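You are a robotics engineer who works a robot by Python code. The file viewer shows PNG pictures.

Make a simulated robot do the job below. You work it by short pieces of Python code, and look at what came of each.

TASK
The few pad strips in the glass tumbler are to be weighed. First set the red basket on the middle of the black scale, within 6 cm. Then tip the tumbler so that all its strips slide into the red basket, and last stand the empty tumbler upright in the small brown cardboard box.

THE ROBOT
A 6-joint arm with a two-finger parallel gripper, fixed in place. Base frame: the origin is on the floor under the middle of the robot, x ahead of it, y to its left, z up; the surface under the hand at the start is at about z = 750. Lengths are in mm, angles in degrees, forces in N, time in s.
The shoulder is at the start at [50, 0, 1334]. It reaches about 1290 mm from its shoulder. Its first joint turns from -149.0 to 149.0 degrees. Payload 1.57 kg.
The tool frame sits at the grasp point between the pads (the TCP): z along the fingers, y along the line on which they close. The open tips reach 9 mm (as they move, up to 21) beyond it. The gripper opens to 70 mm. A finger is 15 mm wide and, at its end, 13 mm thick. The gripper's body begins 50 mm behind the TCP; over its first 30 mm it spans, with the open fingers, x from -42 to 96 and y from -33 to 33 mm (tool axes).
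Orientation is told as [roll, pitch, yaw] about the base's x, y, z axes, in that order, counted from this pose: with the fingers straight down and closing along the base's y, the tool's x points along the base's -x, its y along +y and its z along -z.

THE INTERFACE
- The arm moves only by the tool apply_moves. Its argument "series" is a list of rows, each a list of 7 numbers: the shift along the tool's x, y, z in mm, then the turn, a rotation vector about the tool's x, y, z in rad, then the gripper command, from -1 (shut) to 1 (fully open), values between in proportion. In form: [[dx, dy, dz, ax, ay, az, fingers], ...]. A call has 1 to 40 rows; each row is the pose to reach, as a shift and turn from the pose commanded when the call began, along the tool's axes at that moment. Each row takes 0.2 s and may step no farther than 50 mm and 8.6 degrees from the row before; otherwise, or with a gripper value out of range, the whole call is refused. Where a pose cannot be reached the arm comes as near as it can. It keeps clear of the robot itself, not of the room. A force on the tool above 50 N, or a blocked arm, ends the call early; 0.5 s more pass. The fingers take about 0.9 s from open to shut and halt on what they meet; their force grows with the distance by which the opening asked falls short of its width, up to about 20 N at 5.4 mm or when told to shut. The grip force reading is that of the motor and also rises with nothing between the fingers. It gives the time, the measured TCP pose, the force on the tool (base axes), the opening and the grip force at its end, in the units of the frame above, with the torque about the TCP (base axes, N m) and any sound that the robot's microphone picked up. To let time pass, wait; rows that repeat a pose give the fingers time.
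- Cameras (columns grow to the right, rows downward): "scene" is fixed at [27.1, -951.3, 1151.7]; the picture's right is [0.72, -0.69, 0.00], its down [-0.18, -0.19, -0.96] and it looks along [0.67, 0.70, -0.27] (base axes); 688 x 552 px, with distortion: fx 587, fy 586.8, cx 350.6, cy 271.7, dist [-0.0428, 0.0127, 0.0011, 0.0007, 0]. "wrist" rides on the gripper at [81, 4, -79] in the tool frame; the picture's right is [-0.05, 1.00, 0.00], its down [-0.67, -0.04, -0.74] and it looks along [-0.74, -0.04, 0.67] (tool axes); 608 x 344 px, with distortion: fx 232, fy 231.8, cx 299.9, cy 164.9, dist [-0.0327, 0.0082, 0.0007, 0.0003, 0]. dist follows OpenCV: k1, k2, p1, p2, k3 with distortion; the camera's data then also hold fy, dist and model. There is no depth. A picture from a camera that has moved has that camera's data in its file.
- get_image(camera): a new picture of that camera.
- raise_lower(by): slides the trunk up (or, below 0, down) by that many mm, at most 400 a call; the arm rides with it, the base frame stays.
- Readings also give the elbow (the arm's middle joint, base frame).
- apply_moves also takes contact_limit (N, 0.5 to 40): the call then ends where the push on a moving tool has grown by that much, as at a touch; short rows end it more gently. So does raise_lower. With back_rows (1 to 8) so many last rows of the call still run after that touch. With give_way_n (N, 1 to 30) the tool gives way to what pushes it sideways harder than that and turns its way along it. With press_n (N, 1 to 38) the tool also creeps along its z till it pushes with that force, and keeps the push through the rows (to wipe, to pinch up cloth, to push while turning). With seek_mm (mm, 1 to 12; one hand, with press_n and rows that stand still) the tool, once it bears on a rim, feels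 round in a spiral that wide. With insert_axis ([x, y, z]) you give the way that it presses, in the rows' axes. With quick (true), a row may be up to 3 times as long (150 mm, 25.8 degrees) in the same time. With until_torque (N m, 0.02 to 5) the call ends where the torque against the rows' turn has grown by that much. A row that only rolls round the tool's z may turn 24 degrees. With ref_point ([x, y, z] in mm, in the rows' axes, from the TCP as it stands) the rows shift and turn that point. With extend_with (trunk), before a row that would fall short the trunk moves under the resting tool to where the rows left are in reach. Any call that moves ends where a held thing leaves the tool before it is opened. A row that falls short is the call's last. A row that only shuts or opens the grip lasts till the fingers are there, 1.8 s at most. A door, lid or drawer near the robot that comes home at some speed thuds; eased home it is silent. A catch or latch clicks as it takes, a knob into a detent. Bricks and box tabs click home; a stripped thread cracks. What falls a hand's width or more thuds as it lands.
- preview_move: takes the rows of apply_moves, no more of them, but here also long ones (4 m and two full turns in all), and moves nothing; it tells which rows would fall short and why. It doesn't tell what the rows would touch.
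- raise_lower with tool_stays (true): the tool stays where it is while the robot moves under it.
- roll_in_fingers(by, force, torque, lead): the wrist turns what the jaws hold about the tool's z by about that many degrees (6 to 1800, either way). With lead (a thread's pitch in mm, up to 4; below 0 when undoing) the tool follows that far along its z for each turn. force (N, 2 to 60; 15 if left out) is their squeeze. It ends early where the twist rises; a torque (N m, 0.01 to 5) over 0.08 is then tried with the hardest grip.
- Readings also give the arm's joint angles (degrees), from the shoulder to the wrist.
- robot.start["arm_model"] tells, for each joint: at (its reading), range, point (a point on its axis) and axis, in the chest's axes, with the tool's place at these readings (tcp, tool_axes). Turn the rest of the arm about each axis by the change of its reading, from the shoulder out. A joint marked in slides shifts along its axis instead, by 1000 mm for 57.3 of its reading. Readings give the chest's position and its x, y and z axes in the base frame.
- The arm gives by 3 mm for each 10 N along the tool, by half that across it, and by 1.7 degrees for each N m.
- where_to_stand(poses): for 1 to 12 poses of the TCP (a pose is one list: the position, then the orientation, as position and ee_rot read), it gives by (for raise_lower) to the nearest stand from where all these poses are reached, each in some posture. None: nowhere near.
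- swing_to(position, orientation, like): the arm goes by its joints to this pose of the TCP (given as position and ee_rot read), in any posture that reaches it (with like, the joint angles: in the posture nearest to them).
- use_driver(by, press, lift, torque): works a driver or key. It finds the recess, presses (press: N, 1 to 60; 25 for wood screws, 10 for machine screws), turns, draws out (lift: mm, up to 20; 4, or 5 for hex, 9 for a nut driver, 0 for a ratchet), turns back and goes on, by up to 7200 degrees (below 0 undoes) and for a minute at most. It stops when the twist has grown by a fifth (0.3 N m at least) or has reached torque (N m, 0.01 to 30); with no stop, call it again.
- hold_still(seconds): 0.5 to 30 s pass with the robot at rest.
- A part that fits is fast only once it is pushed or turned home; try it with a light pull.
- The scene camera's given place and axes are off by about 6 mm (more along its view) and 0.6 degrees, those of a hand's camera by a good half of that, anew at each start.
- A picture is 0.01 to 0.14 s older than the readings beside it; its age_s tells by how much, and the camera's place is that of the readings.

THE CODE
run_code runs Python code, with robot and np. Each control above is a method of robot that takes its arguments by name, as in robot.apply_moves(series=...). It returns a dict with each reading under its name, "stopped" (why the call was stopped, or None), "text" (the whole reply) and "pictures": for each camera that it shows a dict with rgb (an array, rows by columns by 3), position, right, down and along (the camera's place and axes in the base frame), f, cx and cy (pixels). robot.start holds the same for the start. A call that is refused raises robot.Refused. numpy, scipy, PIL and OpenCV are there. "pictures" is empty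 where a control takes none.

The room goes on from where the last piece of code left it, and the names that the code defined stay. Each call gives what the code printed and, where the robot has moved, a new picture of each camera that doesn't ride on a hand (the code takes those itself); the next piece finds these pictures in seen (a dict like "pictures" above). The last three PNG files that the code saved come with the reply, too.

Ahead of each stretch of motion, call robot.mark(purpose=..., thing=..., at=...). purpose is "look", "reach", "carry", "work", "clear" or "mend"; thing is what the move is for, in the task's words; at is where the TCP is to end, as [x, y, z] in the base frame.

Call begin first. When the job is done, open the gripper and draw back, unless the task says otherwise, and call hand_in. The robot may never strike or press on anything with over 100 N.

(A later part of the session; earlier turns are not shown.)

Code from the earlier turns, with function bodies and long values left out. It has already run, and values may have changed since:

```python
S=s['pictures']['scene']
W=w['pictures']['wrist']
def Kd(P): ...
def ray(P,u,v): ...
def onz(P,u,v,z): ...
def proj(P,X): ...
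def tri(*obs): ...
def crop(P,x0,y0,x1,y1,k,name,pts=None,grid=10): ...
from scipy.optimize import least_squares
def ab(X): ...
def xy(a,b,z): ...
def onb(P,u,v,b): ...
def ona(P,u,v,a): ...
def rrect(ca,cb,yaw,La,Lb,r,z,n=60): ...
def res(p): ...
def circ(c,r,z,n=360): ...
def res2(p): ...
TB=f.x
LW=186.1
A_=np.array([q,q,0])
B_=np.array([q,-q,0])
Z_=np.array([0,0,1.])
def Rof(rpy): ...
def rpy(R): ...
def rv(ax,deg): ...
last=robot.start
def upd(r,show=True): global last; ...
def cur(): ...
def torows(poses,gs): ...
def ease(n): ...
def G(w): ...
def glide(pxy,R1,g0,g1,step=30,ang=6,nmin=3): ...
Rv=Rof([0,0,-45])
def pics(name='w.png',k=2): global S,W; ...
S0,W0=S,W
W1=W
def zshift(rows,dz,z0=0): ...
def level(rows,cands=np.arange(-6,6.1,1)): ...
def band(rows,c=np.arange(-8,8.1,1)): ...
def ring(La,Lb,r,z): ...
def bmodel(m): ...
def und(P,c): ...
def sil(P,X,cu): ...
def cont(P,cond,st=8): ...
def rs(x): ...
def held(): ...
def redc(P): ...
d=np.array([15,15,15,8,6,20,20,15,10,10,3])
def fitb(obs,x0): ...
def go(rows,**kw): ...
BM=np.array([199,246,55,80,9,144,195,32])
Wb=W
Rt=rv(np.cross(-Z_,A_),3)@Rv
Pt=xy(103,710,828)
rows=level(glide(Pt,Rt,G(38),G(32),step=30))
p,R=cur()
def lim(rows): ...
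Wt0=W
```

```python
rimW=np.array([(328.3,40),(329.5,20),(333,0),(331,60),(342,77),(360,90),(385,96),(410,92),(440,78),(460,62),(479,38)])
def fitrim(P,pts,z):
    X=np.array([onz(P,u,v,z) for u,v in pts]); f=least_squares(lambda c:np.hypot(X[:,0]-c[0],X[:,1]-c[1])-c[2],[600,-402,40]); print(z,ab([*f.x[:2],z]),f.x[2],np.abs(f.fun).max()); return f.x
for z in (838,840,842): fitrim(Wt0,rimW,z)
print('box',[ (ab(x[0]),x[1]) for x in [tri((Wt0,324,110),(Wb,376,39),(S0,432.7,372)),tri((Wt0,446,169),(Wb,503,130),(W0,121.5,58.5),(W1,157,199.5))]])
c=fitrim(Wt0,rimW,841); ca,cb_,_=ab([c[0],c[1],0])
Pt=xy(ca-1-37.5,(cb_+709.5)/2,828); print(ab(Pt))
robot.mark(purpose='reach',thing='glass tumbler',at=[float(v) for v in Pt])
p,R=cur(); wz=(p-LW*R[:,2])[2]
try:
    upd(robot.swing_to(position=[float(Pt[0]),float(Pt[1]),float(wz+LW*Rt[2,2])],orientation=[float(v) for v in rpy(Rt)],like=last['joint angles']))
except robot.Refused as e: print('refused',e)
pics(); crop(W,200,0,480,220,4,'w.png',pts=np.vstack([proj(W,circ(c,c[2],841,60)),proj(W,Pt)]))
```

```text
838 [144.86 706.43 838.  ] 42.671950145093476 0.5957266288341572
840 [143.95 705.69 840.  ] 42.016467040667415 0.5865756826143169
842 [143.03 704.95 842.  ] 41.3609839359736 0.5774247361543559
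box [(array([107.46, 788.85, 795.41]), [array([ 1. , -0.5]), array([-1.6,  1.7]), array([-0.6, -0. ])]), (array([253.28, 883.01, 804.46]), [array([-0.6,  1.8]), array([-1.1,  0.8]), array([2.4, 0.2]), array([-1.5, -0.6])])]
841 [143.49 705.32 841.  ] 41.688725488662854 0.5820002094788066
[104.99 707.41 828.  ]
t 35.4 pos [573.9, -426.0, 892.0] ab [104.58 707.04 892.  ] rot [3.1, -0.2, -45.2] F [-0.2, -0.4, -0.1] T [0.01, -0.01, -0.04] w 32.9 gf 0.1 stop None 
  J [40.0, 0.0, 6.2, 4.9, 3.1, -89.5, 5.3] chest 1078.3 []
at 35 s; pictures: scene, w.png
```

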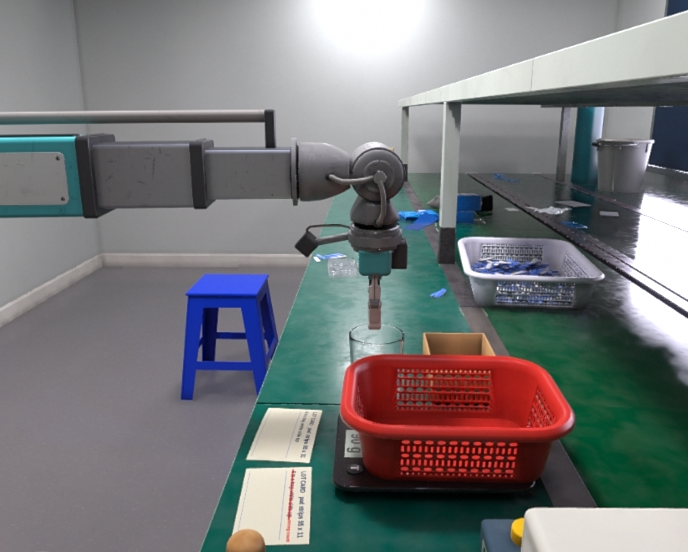

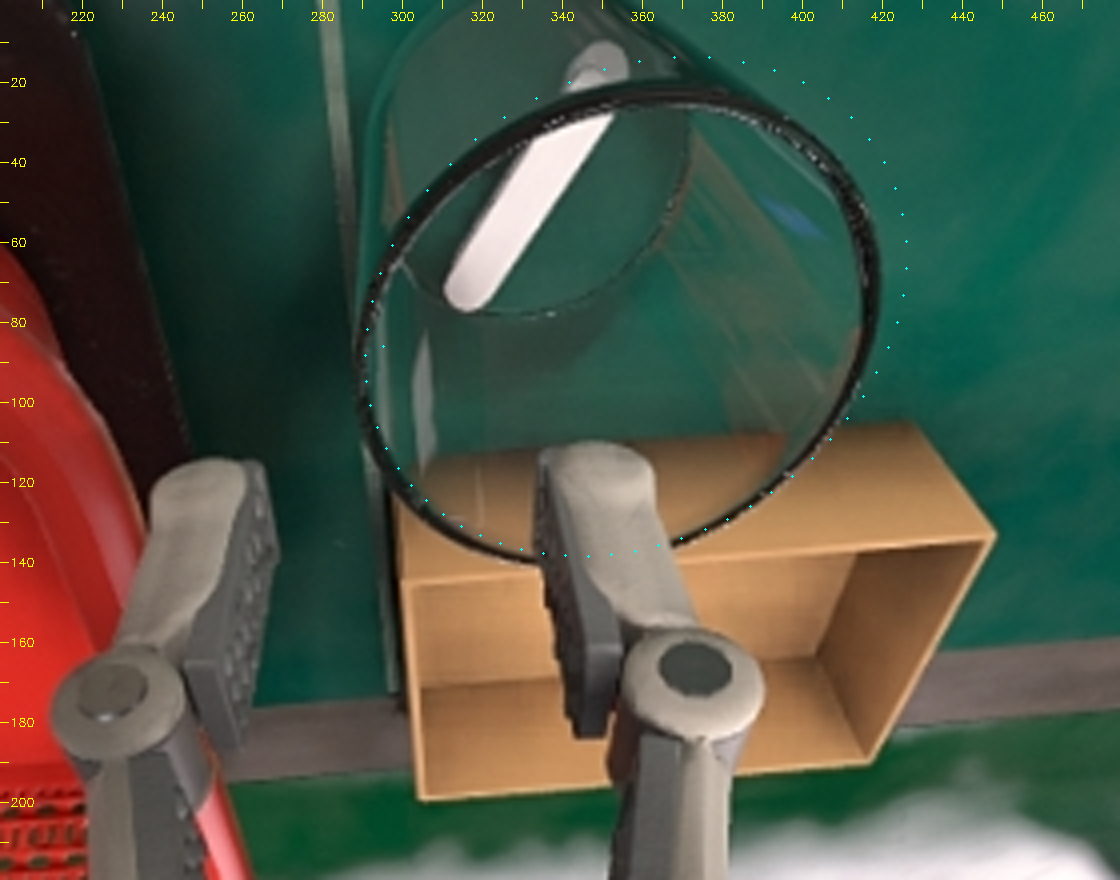

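```python
Wt1=W
c=fitrim(W,[(288,90),(292,69),(310,44),(340,25),(368,20.5),(400,30),(415,47),(419.5,67),(414,94),(395,119),(370,135),(330,140),(305,129),(291,109)],840.5)
ca,cb_,_=ab([c[0],c[1],0]); p,R=cur(); e=ab(p)[:2]-[ca-1-(c[2]-2.5),cb_]; print('err',e)
assert np.abs(e).max()<3.5
upd(robot.raise_lower(by=-28))
upd(robot.raise_lower(by=829-last['position'][2],contact_limit=5))
assert last['stopped'] is None
p,R=cur(); e=np.array([ca-1-(c[2]-2.5),cb_])-ab(p)[:2]; d=R.T@(e[0]*A_+e[1]*B_); print(e)
d=[float(v) for v in d]
go([[*d,0,0,0,G(22)],[*d,0,0,0,G(13)],[*d,0,0,0,-1]])
pics(); crop(S,320,260,440,380,7,'a.png')
```

```text
840.5 [140.99 707.99 840.5 ] 41.412297891208254 0.27304338847891074
err [ 3.5  -0.95]
Traceback (most recent call last):
  File "code26", line 4, in <module>
    assert np.abs(e).max()<3.5
           ^^^^^^^^^^^^^^^^^^^
AssertionError
at 35 s; pictures: none, as the robot has not moved
```

```python
upd(robot.raise_lower(by=-28))
upd(robot.raise_lower(by=829-last['position'][2],contact_limit=5))
assert last['stopped'] is None
p,R=cur(); e=np.array([101.3,708.5])-ab(p)[:2]; d=R.T@(e[0]*A_+e[1]*B_); print(e)
d=[float(v) for v in d]
go([[*d,0,0,0,G(24)],[*d,0,0,0,G(14)],[*d,0,0,0,-1]])
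pics(); crop(S,320,260,440,380,7,'a.png')
```

```text
t 36.2 pos [575.0, -426.2, 863.0] ab [105.22 707.96 863.  ] rot [3.1, -0.1, -45.1] F [0.6, 0.3, -0.1] T [0.01, 0.03, 0.0] w 32.9 gf 0.1 stop None 
  J [40.0, 0.0, 6.2, 4.9, 3.2, -89.6, 5.3] chest 1049.0 []
t 38.9 pos [576.1, -425.2, 830.2] ab [106.7  708.03 830.2 ] rot [3.1, -0.1, -45.1] F [0.2, -0.3, -0.2] T [-0.02, 0.02, 0.02] w 32.9 gf 0.1 stop None 
  J [40.0, 0.0, 6.2, 4.9, 3.2, -89.6, 5.3] chest 1015.3 []
[-5.4   0.47]
t 40.4 pos [571.5, -429.9, 829.8] ab [100.13 708.1  829.8 ] rot [3.2, -0.1, -45.1] F [0.6, 1.4, 0.8] T [0.02, -0.03, 0.05] w 3.9 gf 18.3 stop None 
  J [40.4, 0.0, 6.2, 4.9, 3.2, -89.6, 4.7] chest 1015.3 ['mean force: [0.55, 0.57, 0.01]', "joints allow a turn about the tool's z of: [160.0, -170.0]"]
at 40 s; pictures: scene, w.png, a.png
```

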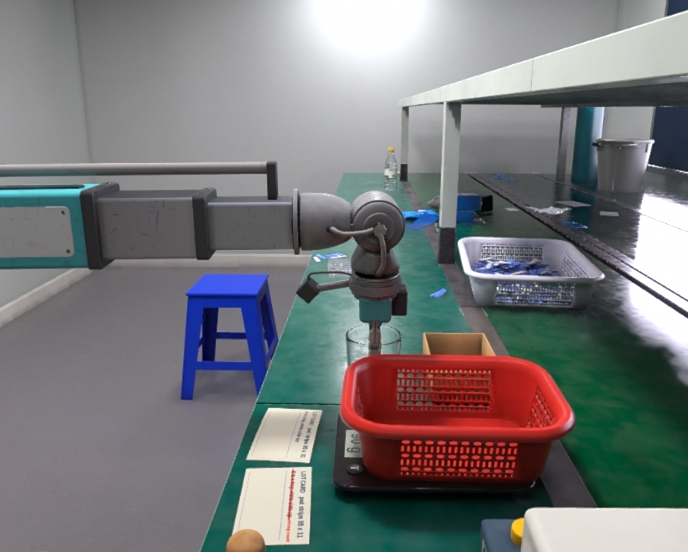

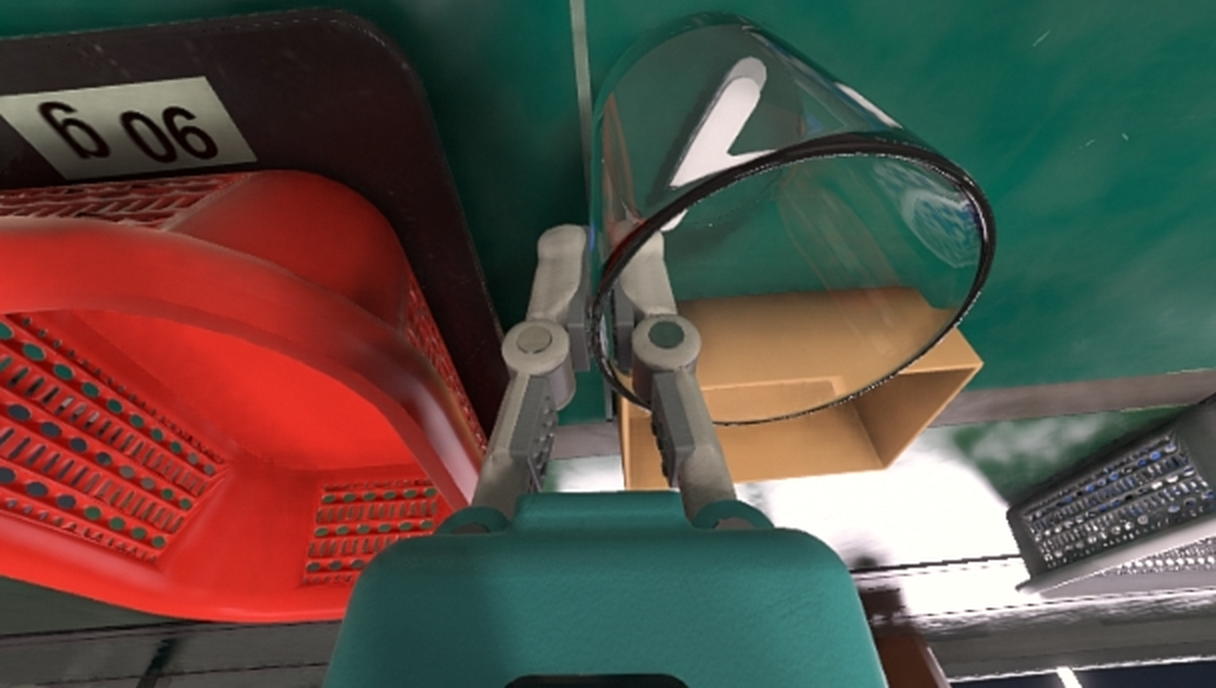

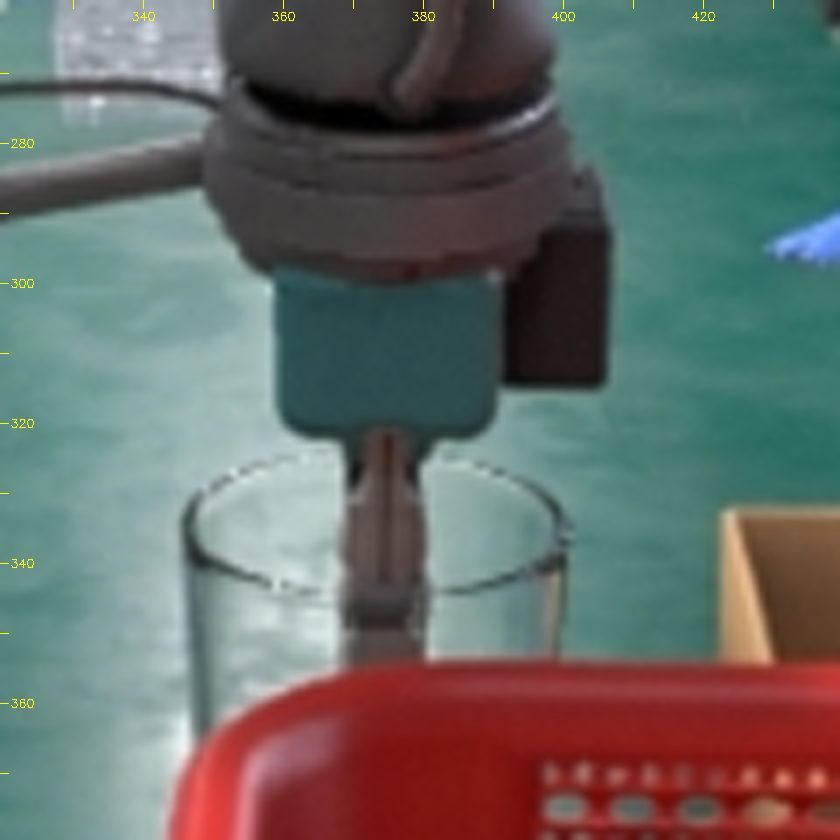

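```python
pg,Rg=cur(); Wg=W
robot.mark(purpose='carry',thing='glass tumbler',at=[float(v) for v in xy(-26,793,903)])
upd(robot.raise_lower(by=118))
pics(); crop(S,300,170,460,380,5,'a.png',pts=np.vstack([proj(S,circ(xy(139,705.5,0),40.5,840+118,60)),proj(S,circ(xy(139,705.5,0),35.4,750+118,60))]))
```

```text
t 42.1 pos [570.8, -429.5, 950.2] ab [ 99.91 707.32 950.2 ] rot [3.1, -0.2, -45.2] F [-0.4, -0.2, -2.2] T [-0.06, 0.09, -0.02] w 3.2 gf 18.2 stop None 
  J [40.4, 0.0, 6.2, 5.0, 3.0, -89.7, 4.8] chest 1135.7 []
at 42 s; pictures: scene, w.png, a.png
```

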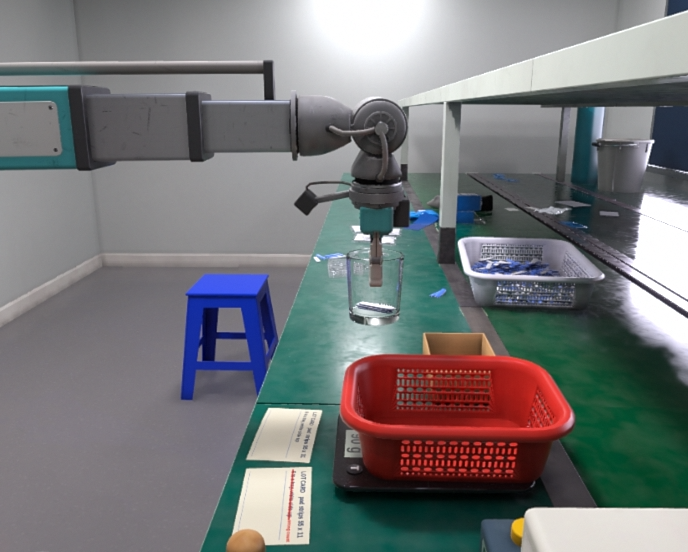

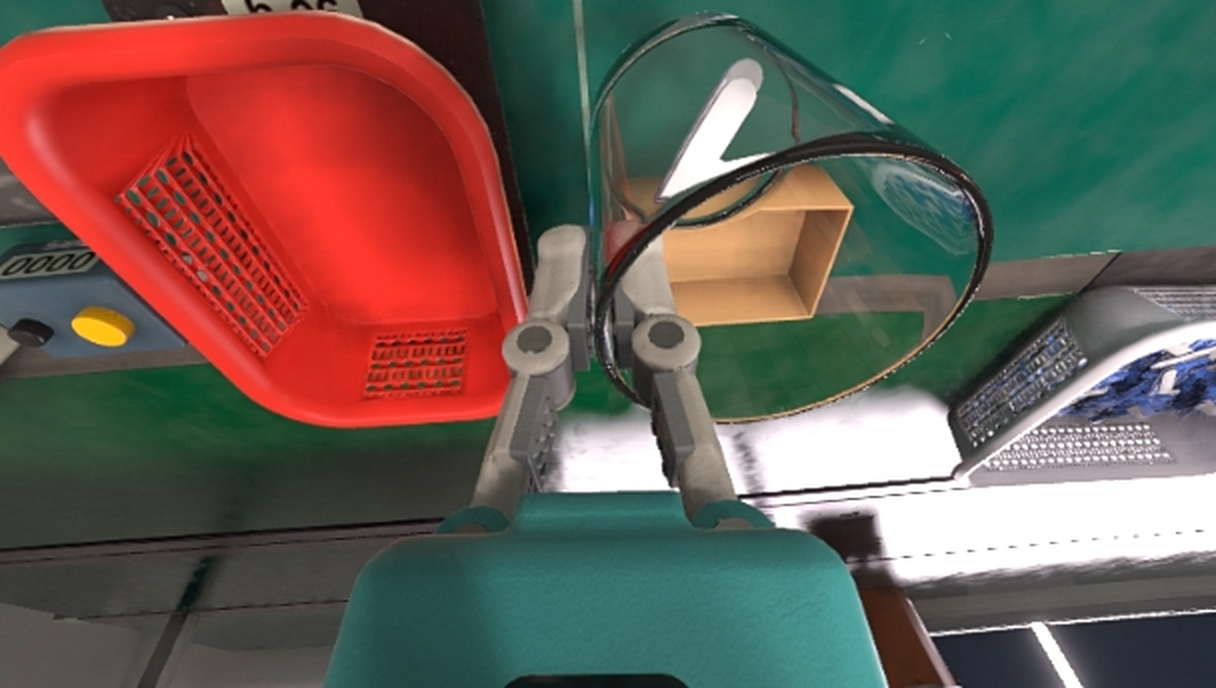

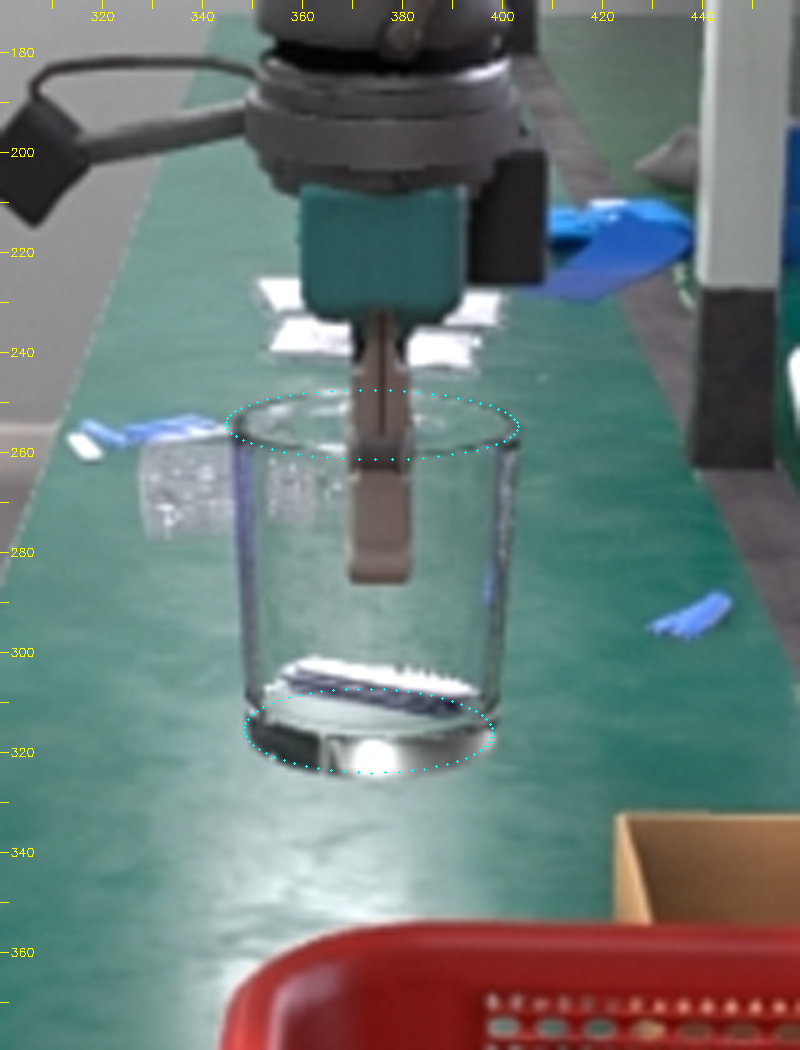

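```python
AX=np.cross(-Z_,-A_)
def Rth(th): return rv(AX,th)@Rt
def wrist(): p,R=cur(); return p-LW*R[:,2]
def theta(): p,R=cur(); z=ab(R[:,2]); return np.degrees(np.arctan2(-z[0],-z[2]))+3
def sm(t): t=np.clip(t,0,1); return t*t*(3-2*t)
def wrows(was,wbs,ths,g=-1):
    wz=wrist()[2]; poses=[]
    for wa,wb,th in zip(was,wbs,ths):
        R=Rth(th); poses.append((xy(wa,wb,wz)+LW*R[:,2],R))
    return torows(poses,[g]*len(poses))
def perrow(rows,every=3):
    p0,Rc=cur(); u=Rc.T@Z_; r=np.array(rows); n=len(r); off=np.zeros(n); prev=-1; out=[]
    for i in sorted(set(list(range(0,n,every))+[n-1])):
        base=off[prev] if prev>=0 else 0; ok=[]
        for dz in base+np.arange(-5,5.1,.5):
            o=off.copy(); o[prev+1:i+1]=np.linspace(base,dz,i-prev+1)[1:]
            t=r[:i+1].copy(); t[:,:3]+=np.outer(o[:i+1],u)
            if 'every row' in robot.preview_move(series=t.tolist())['text']: ok.append(dz)
        if not ok: print(out); raise RuntimeError('no band at row %d'%i)
        off[prev+1:i+1]=np.linspace(base,(min(ok)+max(ok))/2,i-prev+1)[1:]; prev=i; out.append((i,float(min(ok)),float(max(ok))))
    print(out); r[:,:3]+=np.outer(off,u); return r.tolist()
w0=ab(wrist()); print(w0,theta())
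n=22;t=np.arange(1,n+1)/n
rows=wrows(w0[0]+(160-w0[0])*sm(t/.75),w0[1]+(794-w0[1])*sm(t/.75),theta()+(86-theta())*sm(t))
import time;t0=time.time();rows=perrow(rows);print(time.time()-t0)
```

```text
[  89.85  706.64 1136.03] -0.09930390812634737
[(0, -3.0, 2.5), (3, -2.25, 2.25), (6, -1.5, 3.0), (9, -1.75, 3.25), (12, -3.25, 2.75), (15, -4.75, 1.25), (18, -4.25, 2.25), (21, -6.0, 3.0)]
42.87925434112549
at 42 s; pictures: scene
```

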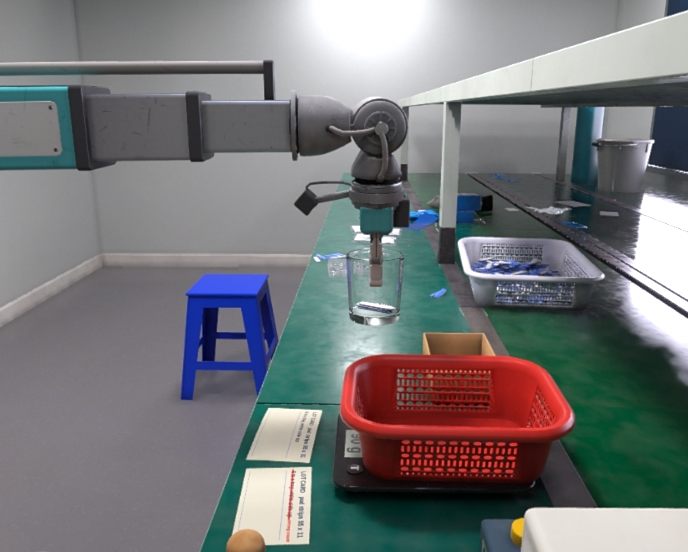

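```python
robot.mark(purpose='carry',thing='glass tumbler',at=[float(v) for v in xy(-25,794,892)])
try: go(rows)
except RuntimeError as e: print(e)
print(ab(wrist()),theta())
pics(); crop(S,340,60,560,260,4,'a.png')
```

```text
t 46.9 pos [544.4, -579.5, 1109.4] ab [ -24.82  794.72 1109.4 ] rot [-82.7, 0.4, -44.8] F [-0.5, 0.6, -3.3] T [0.08, -0.12, 0.0] w 3.2 gf 17.9 stop None 
  J [35.7, 0.0, 8.9, 7.7, -82.7, -99.1, 0.8] chest 1134.7 ["joints allow a turn about the tool's z of: [170.0, -170.0]"]
[ 159.77  794.24 1133.05] 85.70015452607252
at 47 s; pictures: scene, w.png, a.png
```

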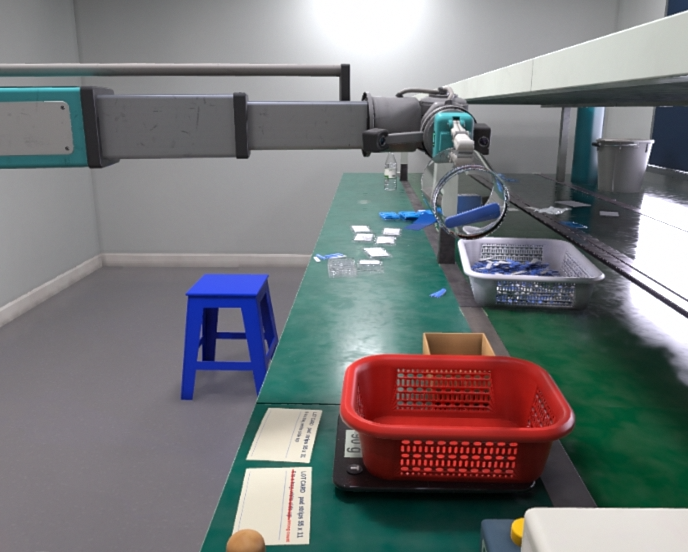

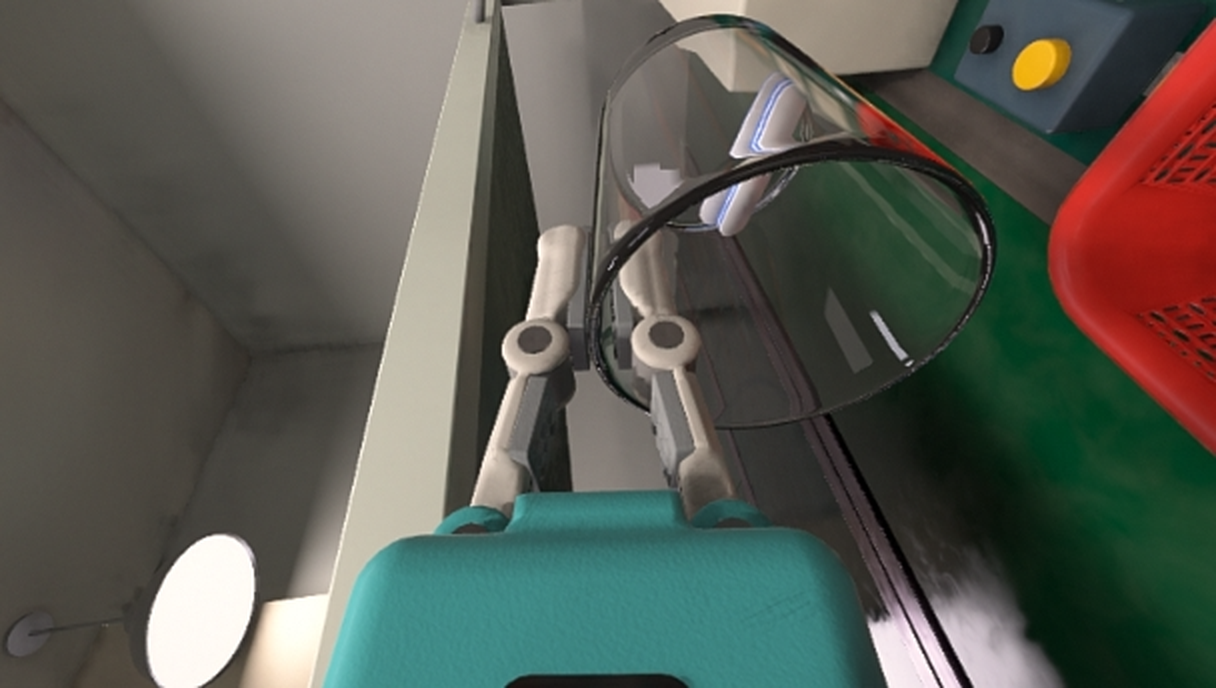

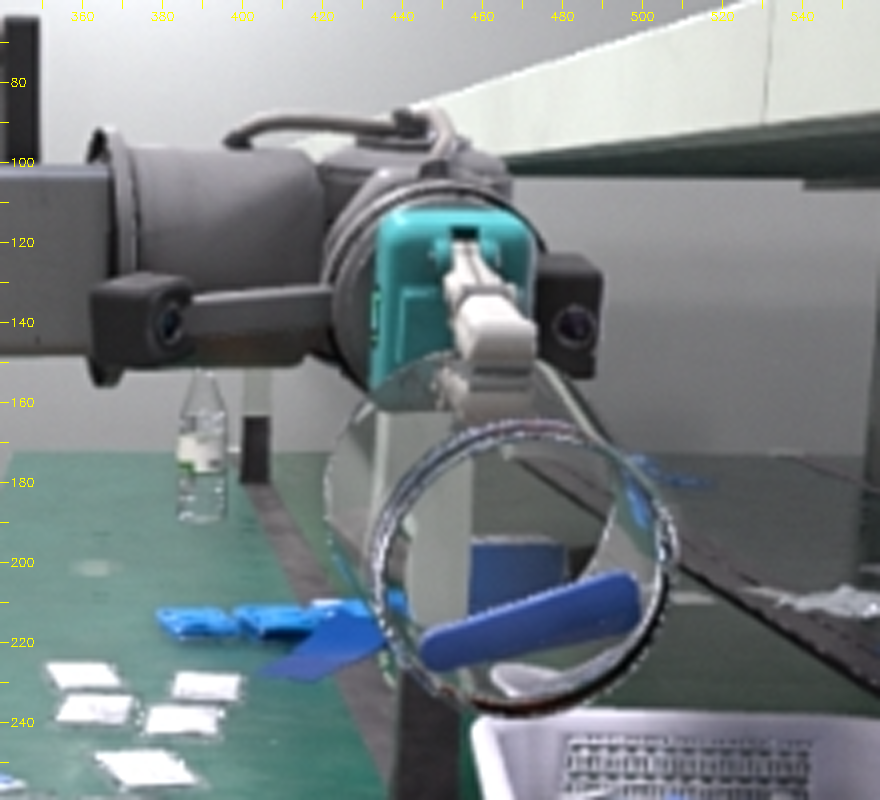

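```python
upd(robot.raise_lower(by=-175))
assert last['stopped'] is None
upd(robot.raise_lower(by=916-wrist()[2],contact_limit=3))
print(ab(wrist()),theta())
pics(); crop(S,310,220,600,500,4,'a.png')
```

```text
t 49.2 pos [544.4, -580.9, 934.3] ab [-25.81 795.71 934.3 ] rot [-83.0, 0.4, -44.7] F [0.3, 0.3, -2.9] T [0.06, -0.06, 0.0] w 3.2 gf 18.0 stop None 
  J [35.7, 0.0, 8.9, 7.7, -83.0, -99.0, 0.8] chest 957.2 []
t 52.2 pos [545.4, -579.1, 894.3] ab [-23.83 795.14 894.3 ] rot [-82.9, 0.4, -44.8] F [-0.2, -0.2, -3.5] T [0.07, -0.08, 0.0] w 3.2 gf 17.5 stop None 
  J [35.7, 0.0, 8.9, 7.7, -82.8, -99.1, 0.8] chest 918.5 []
[160.84 794.66 917.3 ] 85.90014977345469
at 52 s; pictures: scene, w.png, a.png
```

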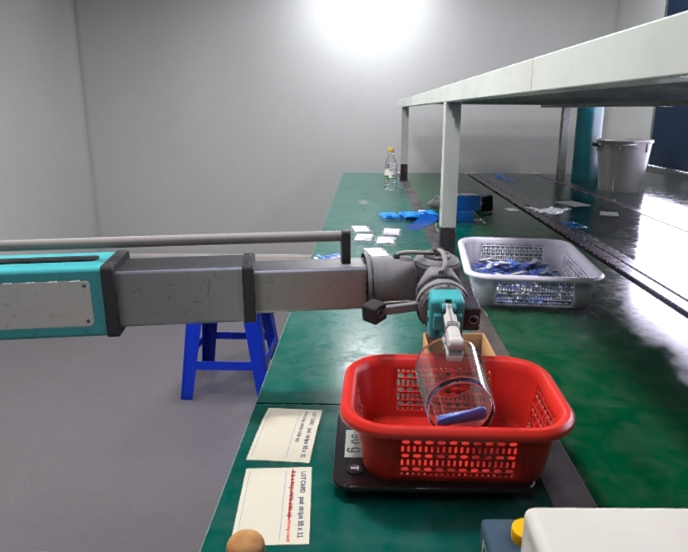

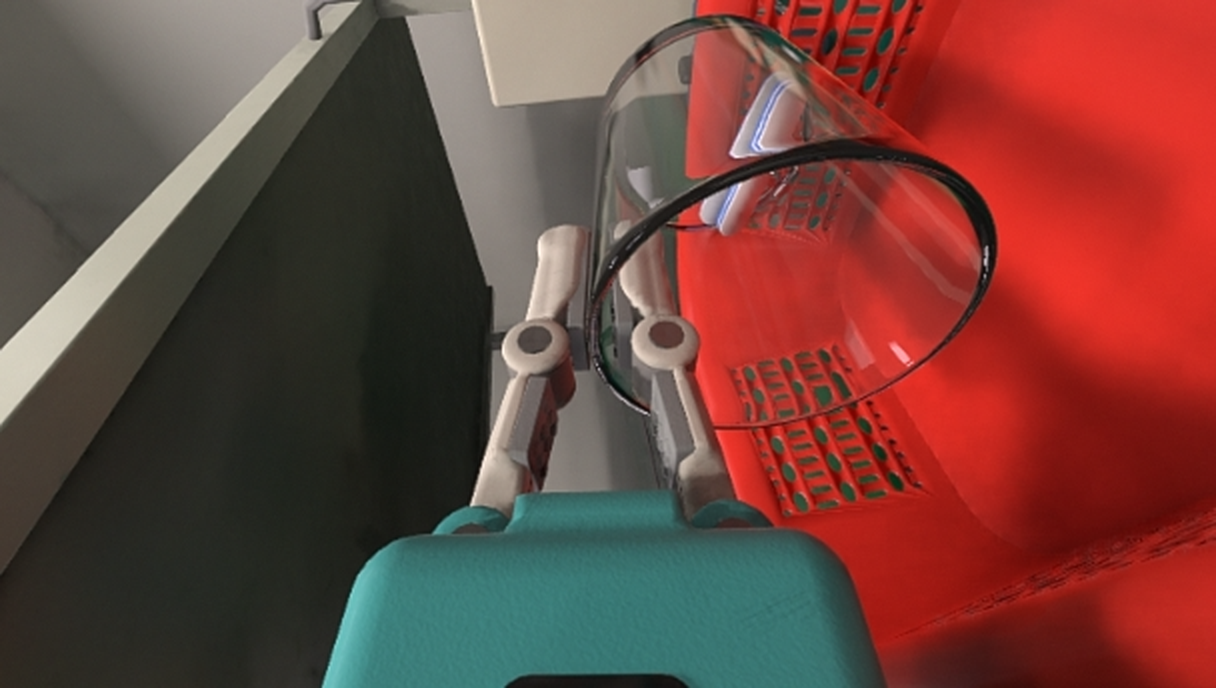

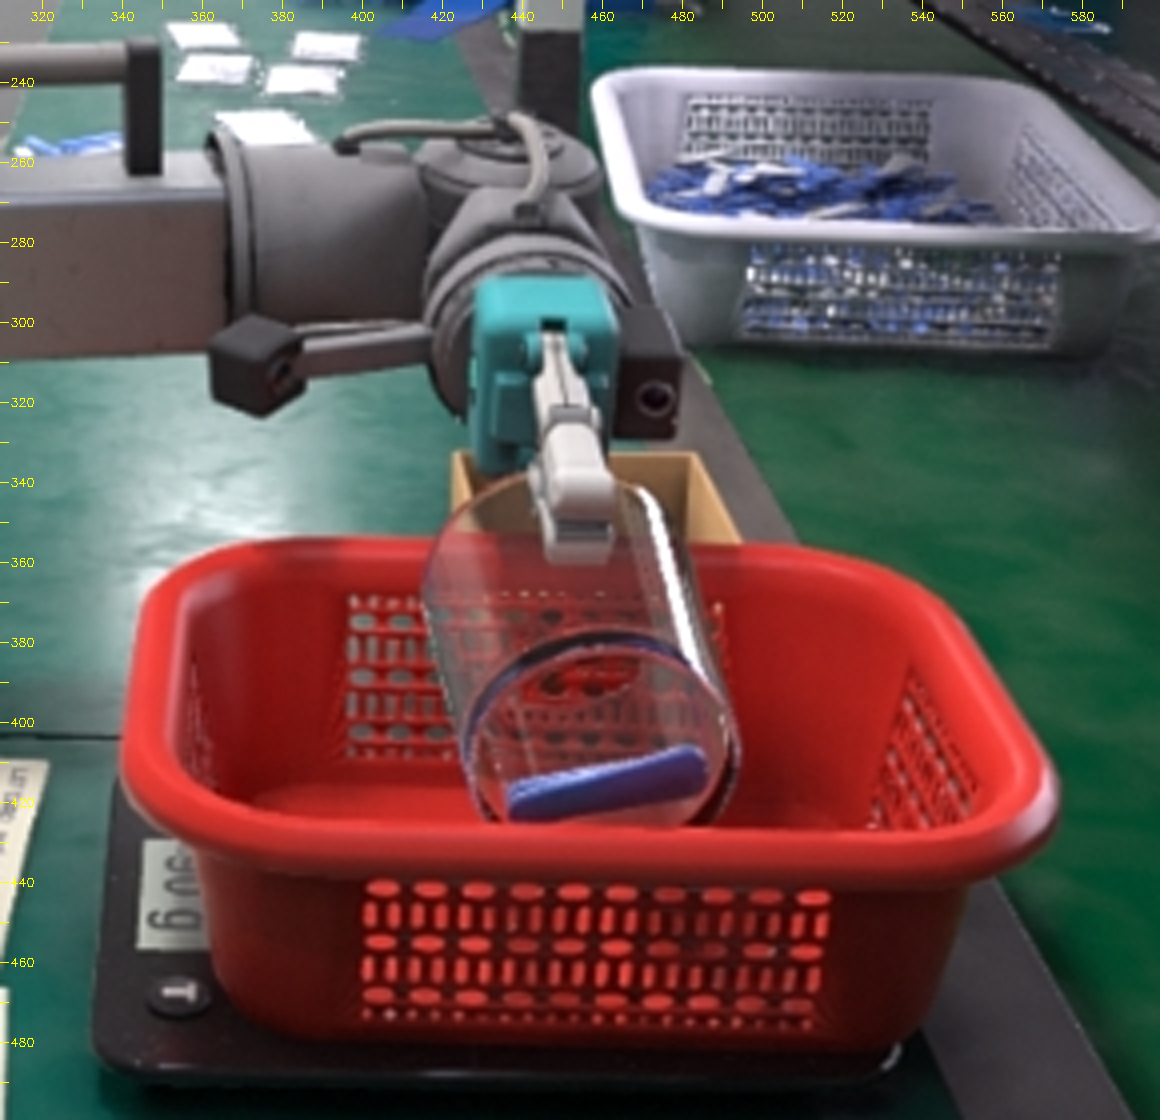

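```python
w0=ab(wrist()); th0=theta()
n=22;t=np.arange(1,n+1)/n
ths=th0+(130-th0)*(0.5*t+0.5*sm(t))
was=w0[0]+(122-w0[0])*sm((ths-94)/18)
rows=perrow(wrows(was,[794]*n,ths),every=4)
robot.mark(purpose='work',thing='tip the tumbler so its pad strips slide into the red basket',at=[float(v) for v in xy(122,794,w0[2])+LW*Rth(130)[:,2]])
try: go(rows)
except RuntimeError as e: print(e)
print(ab(wrist()),theta())
pics(); crop(S,310,130,600,500,3,'a.png')
```

```text
[(0, -5.0, 3.0), (4, -6.0, 4.0), (8, -2.5, 3.5), (12, -3.5, 2.5), (16, -4.0, 1.5), (20, -4.75, 1.75), (21, -5.5, 2.0)]
t 57.1 pos [542.1, -580.0, 1029.4] ab [ -26.8   793.44 1029.4 ] rot [-126.8, -0.2, -45.0] F [-0.1, -1.0, -2.9] T [0.14, -0.11, 0.01] w 3.2 gf 17.8 stop None 
  J [38.5, 0.0, 8.7, 7.6, -126.9, -95.2, -3.7] chest 918.2 ["joints allow a turn about the tool's z of: [170.0, -160.0]", 'heard: thud, thud']
[122.22 793.83 917.92] 129.7998325679298
at 57 s; pictures: scene, w.png, a.png
```

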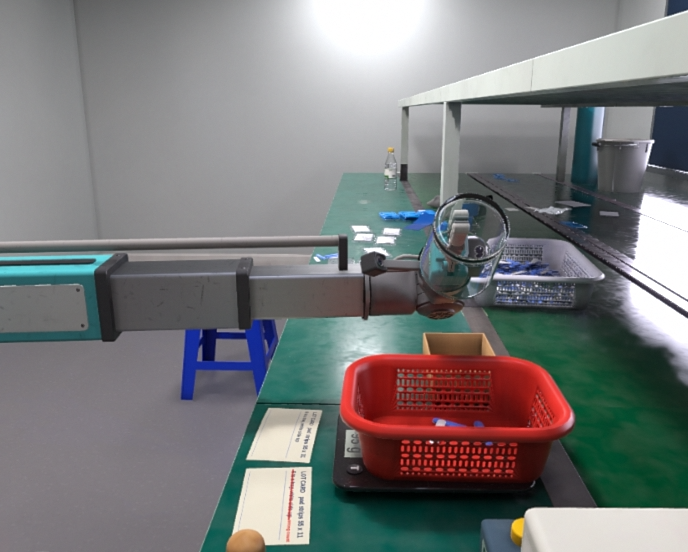

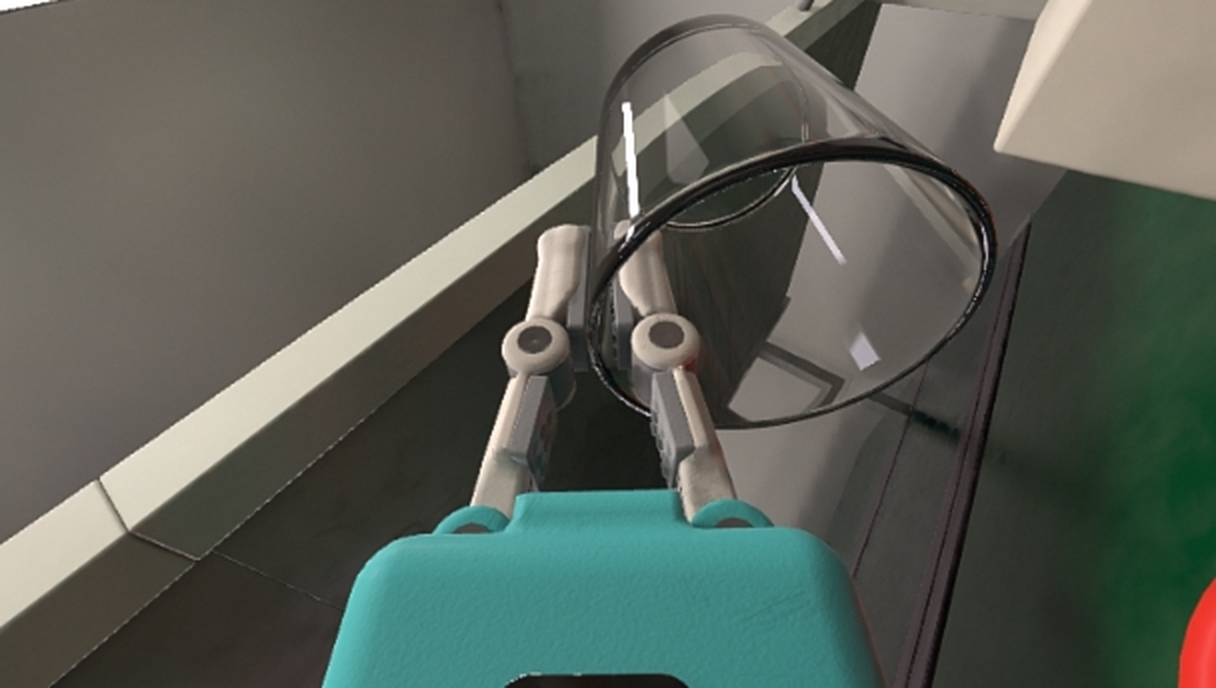

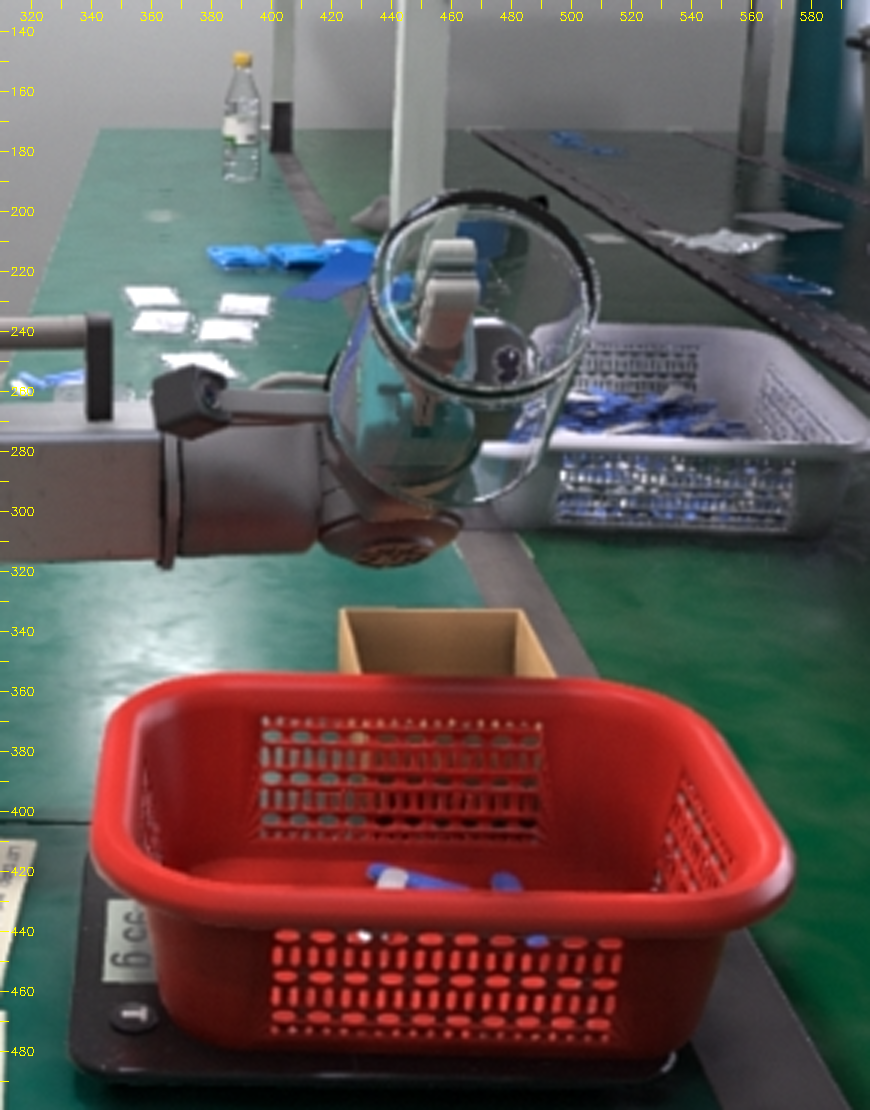

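```python
def lineb(obs):
    M=[];y=[]
    for P,u,v in obs:
        r=ab(ray(P,u,v));o=ab(P['position']); nrm=np.array([r[2],-r[1]]);nrm/=np.linalg.norm(nrm);M.append(nrm);y.append(nrm@o[1:])
    return np.linalg.lstsq(np.array(M),np.array(y),rcond=None)[0]
sh=lineb([(S0,532,58),(W,49.5,240)]);sl=lineb([(S0,532,88),(W,64,266)]);print('shelf top edge',sh,'low edge',sl)
assert sh[0]>870
Pbox=xy(146,838.5,832)
robot.mark(purpose='carry',thing='empty tumbler',at=[float(v) for v in Pbox])
upd(robot.raise_lower(by=1120-wrist()[2]))
w0=ab(wrist()); th0=theta(); print(w0,th0)
n=24;t=np.arange(1,n+1)/n
ths=th0+(-1-th0)*(0.3*t+0.7*sm(t))
wa1=146-LW*np.sin(np.radians(4))
was=w0[0]+(wa1-w0[0])*sm(t)+55*np.sin(np.pi*t**1.5)**2
wbs=w0[1]+(838.5-w0[1])*sm((t-.4)/.6)
cl=[]
for wa,th in zip(was,np.radians(ths)):
    u=np.array([-np.sin(th),-np.cos(th)]);v=np.array([np.cos(th),-np.sin(th)])
    pts=np.array([wa,w0[2]])+266*u+np.outer(np.linspace(12,84,20),v); cl.append(np.linalg.norm(pts-[58,850],axis=1).min())
print(np.round(cl),np.round(was),np.abs(np.diff(ths)).max())
rows=perrow(wrows(was,wbs,ths),every=3)
```

```text
shelf top edge [ 891.51 1213.18] low edge [ 894.04 1178.54]
t 59.8 pos [542.3, -580.9, 1230.7] ab [ -27.29  794.22 1230.7 ] rot [-127.0, -0.1, -44.8] F [0.5, -0.8, -2.3] T [0.14, -0.11, -0.04] w 3.2 gf 17.9 stop None 
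  J [38.6, 0.0, 8.7, 7.6, -127.1, -95.1, -3.7] chest 1119.4 []
[ 121.33  793.9  1118.7 ] 129.99999940389088
[416. 406. 393. 376. 356. 332. 304. 273. 238. 200. 161. 120.  79.  42.
  18.  26.  28.  30.  42.  55.  66.  76.  84.  92.] [121. 122. 123. 125. 127. 131. 136. 142. 149. 156. 164. 171. 178. 182.
 184. 184. 181. 175. 167. 158. 149. 141. 135. 133.] 7.355483184121837
[(0, -3.0, 4.5), (3, -3.25, 3.25), (6, -2.5, 4.0), (9, -2.75, 3.25), (12, -3.75, 2.25), (15, -5.25, -0.25), (18, -4.25, 0.75), (21, -3.25, 1.25), (23, -3.0, 1.5)]
at 60 s; pictures: scene
```

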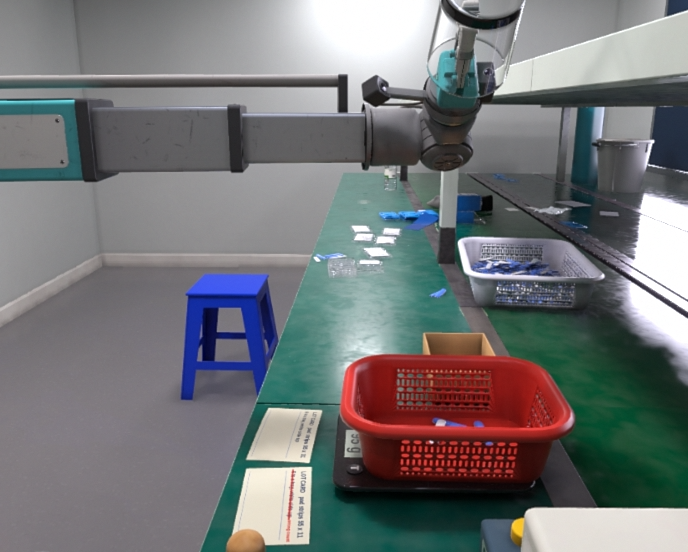

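```python
try: go(rows)
except RuntimeError as e: print(e)
print(ab(wrist()),theta())
pics(); p,R=cur(); cT=p+R@Rg.T@(xy(139,706,750)-pg); print('tumbler base',ab(cT))
crop(S,380,190,560,400,5,'a.png',pts=np.vstack([proj(S,circ(cT,35.5,cT[2],60)),proj(S,circ(cT,38.5,800,60))]))
crop(W,0,0,608,344,2,'w.png',pts=proj(W,circ(cT,38.5,800,90)),grid=20)
crop(W,220,0,480,200,5,'b.png',pts=proj(W,circ(cT,38.5,800,90)))
```

```text
t 63.2 pos [606.0, -533.5, 985.7] ab [ 51.27 805.75 985.7 ] rot [-44.4, -0.2, -45.1] F [0.2, -0.3, -2.2] T [0.03, -0.02, 0.01] w 3.2 gf 17.6 stop None 
  J [34.3, 0.0, 9.2, 8.2, -44.0, -97.5, 7.9] chest 1119.3 ["out of reach, approached as far as the arm can: row 15 (row 15: the arm can't take that pose from this posture; short by 19.0 mm and 5.0 degrees)", "joints allow a turn about the tool's z of: [160.0, -180.0]"]
move did not finish
[ 181.47  805.51 1118.66] 47.400309058684364
tumbler base [ 18.55 803.68 903.18]
at 63 s; pictures: scene, a.png, w.png, b.png
```

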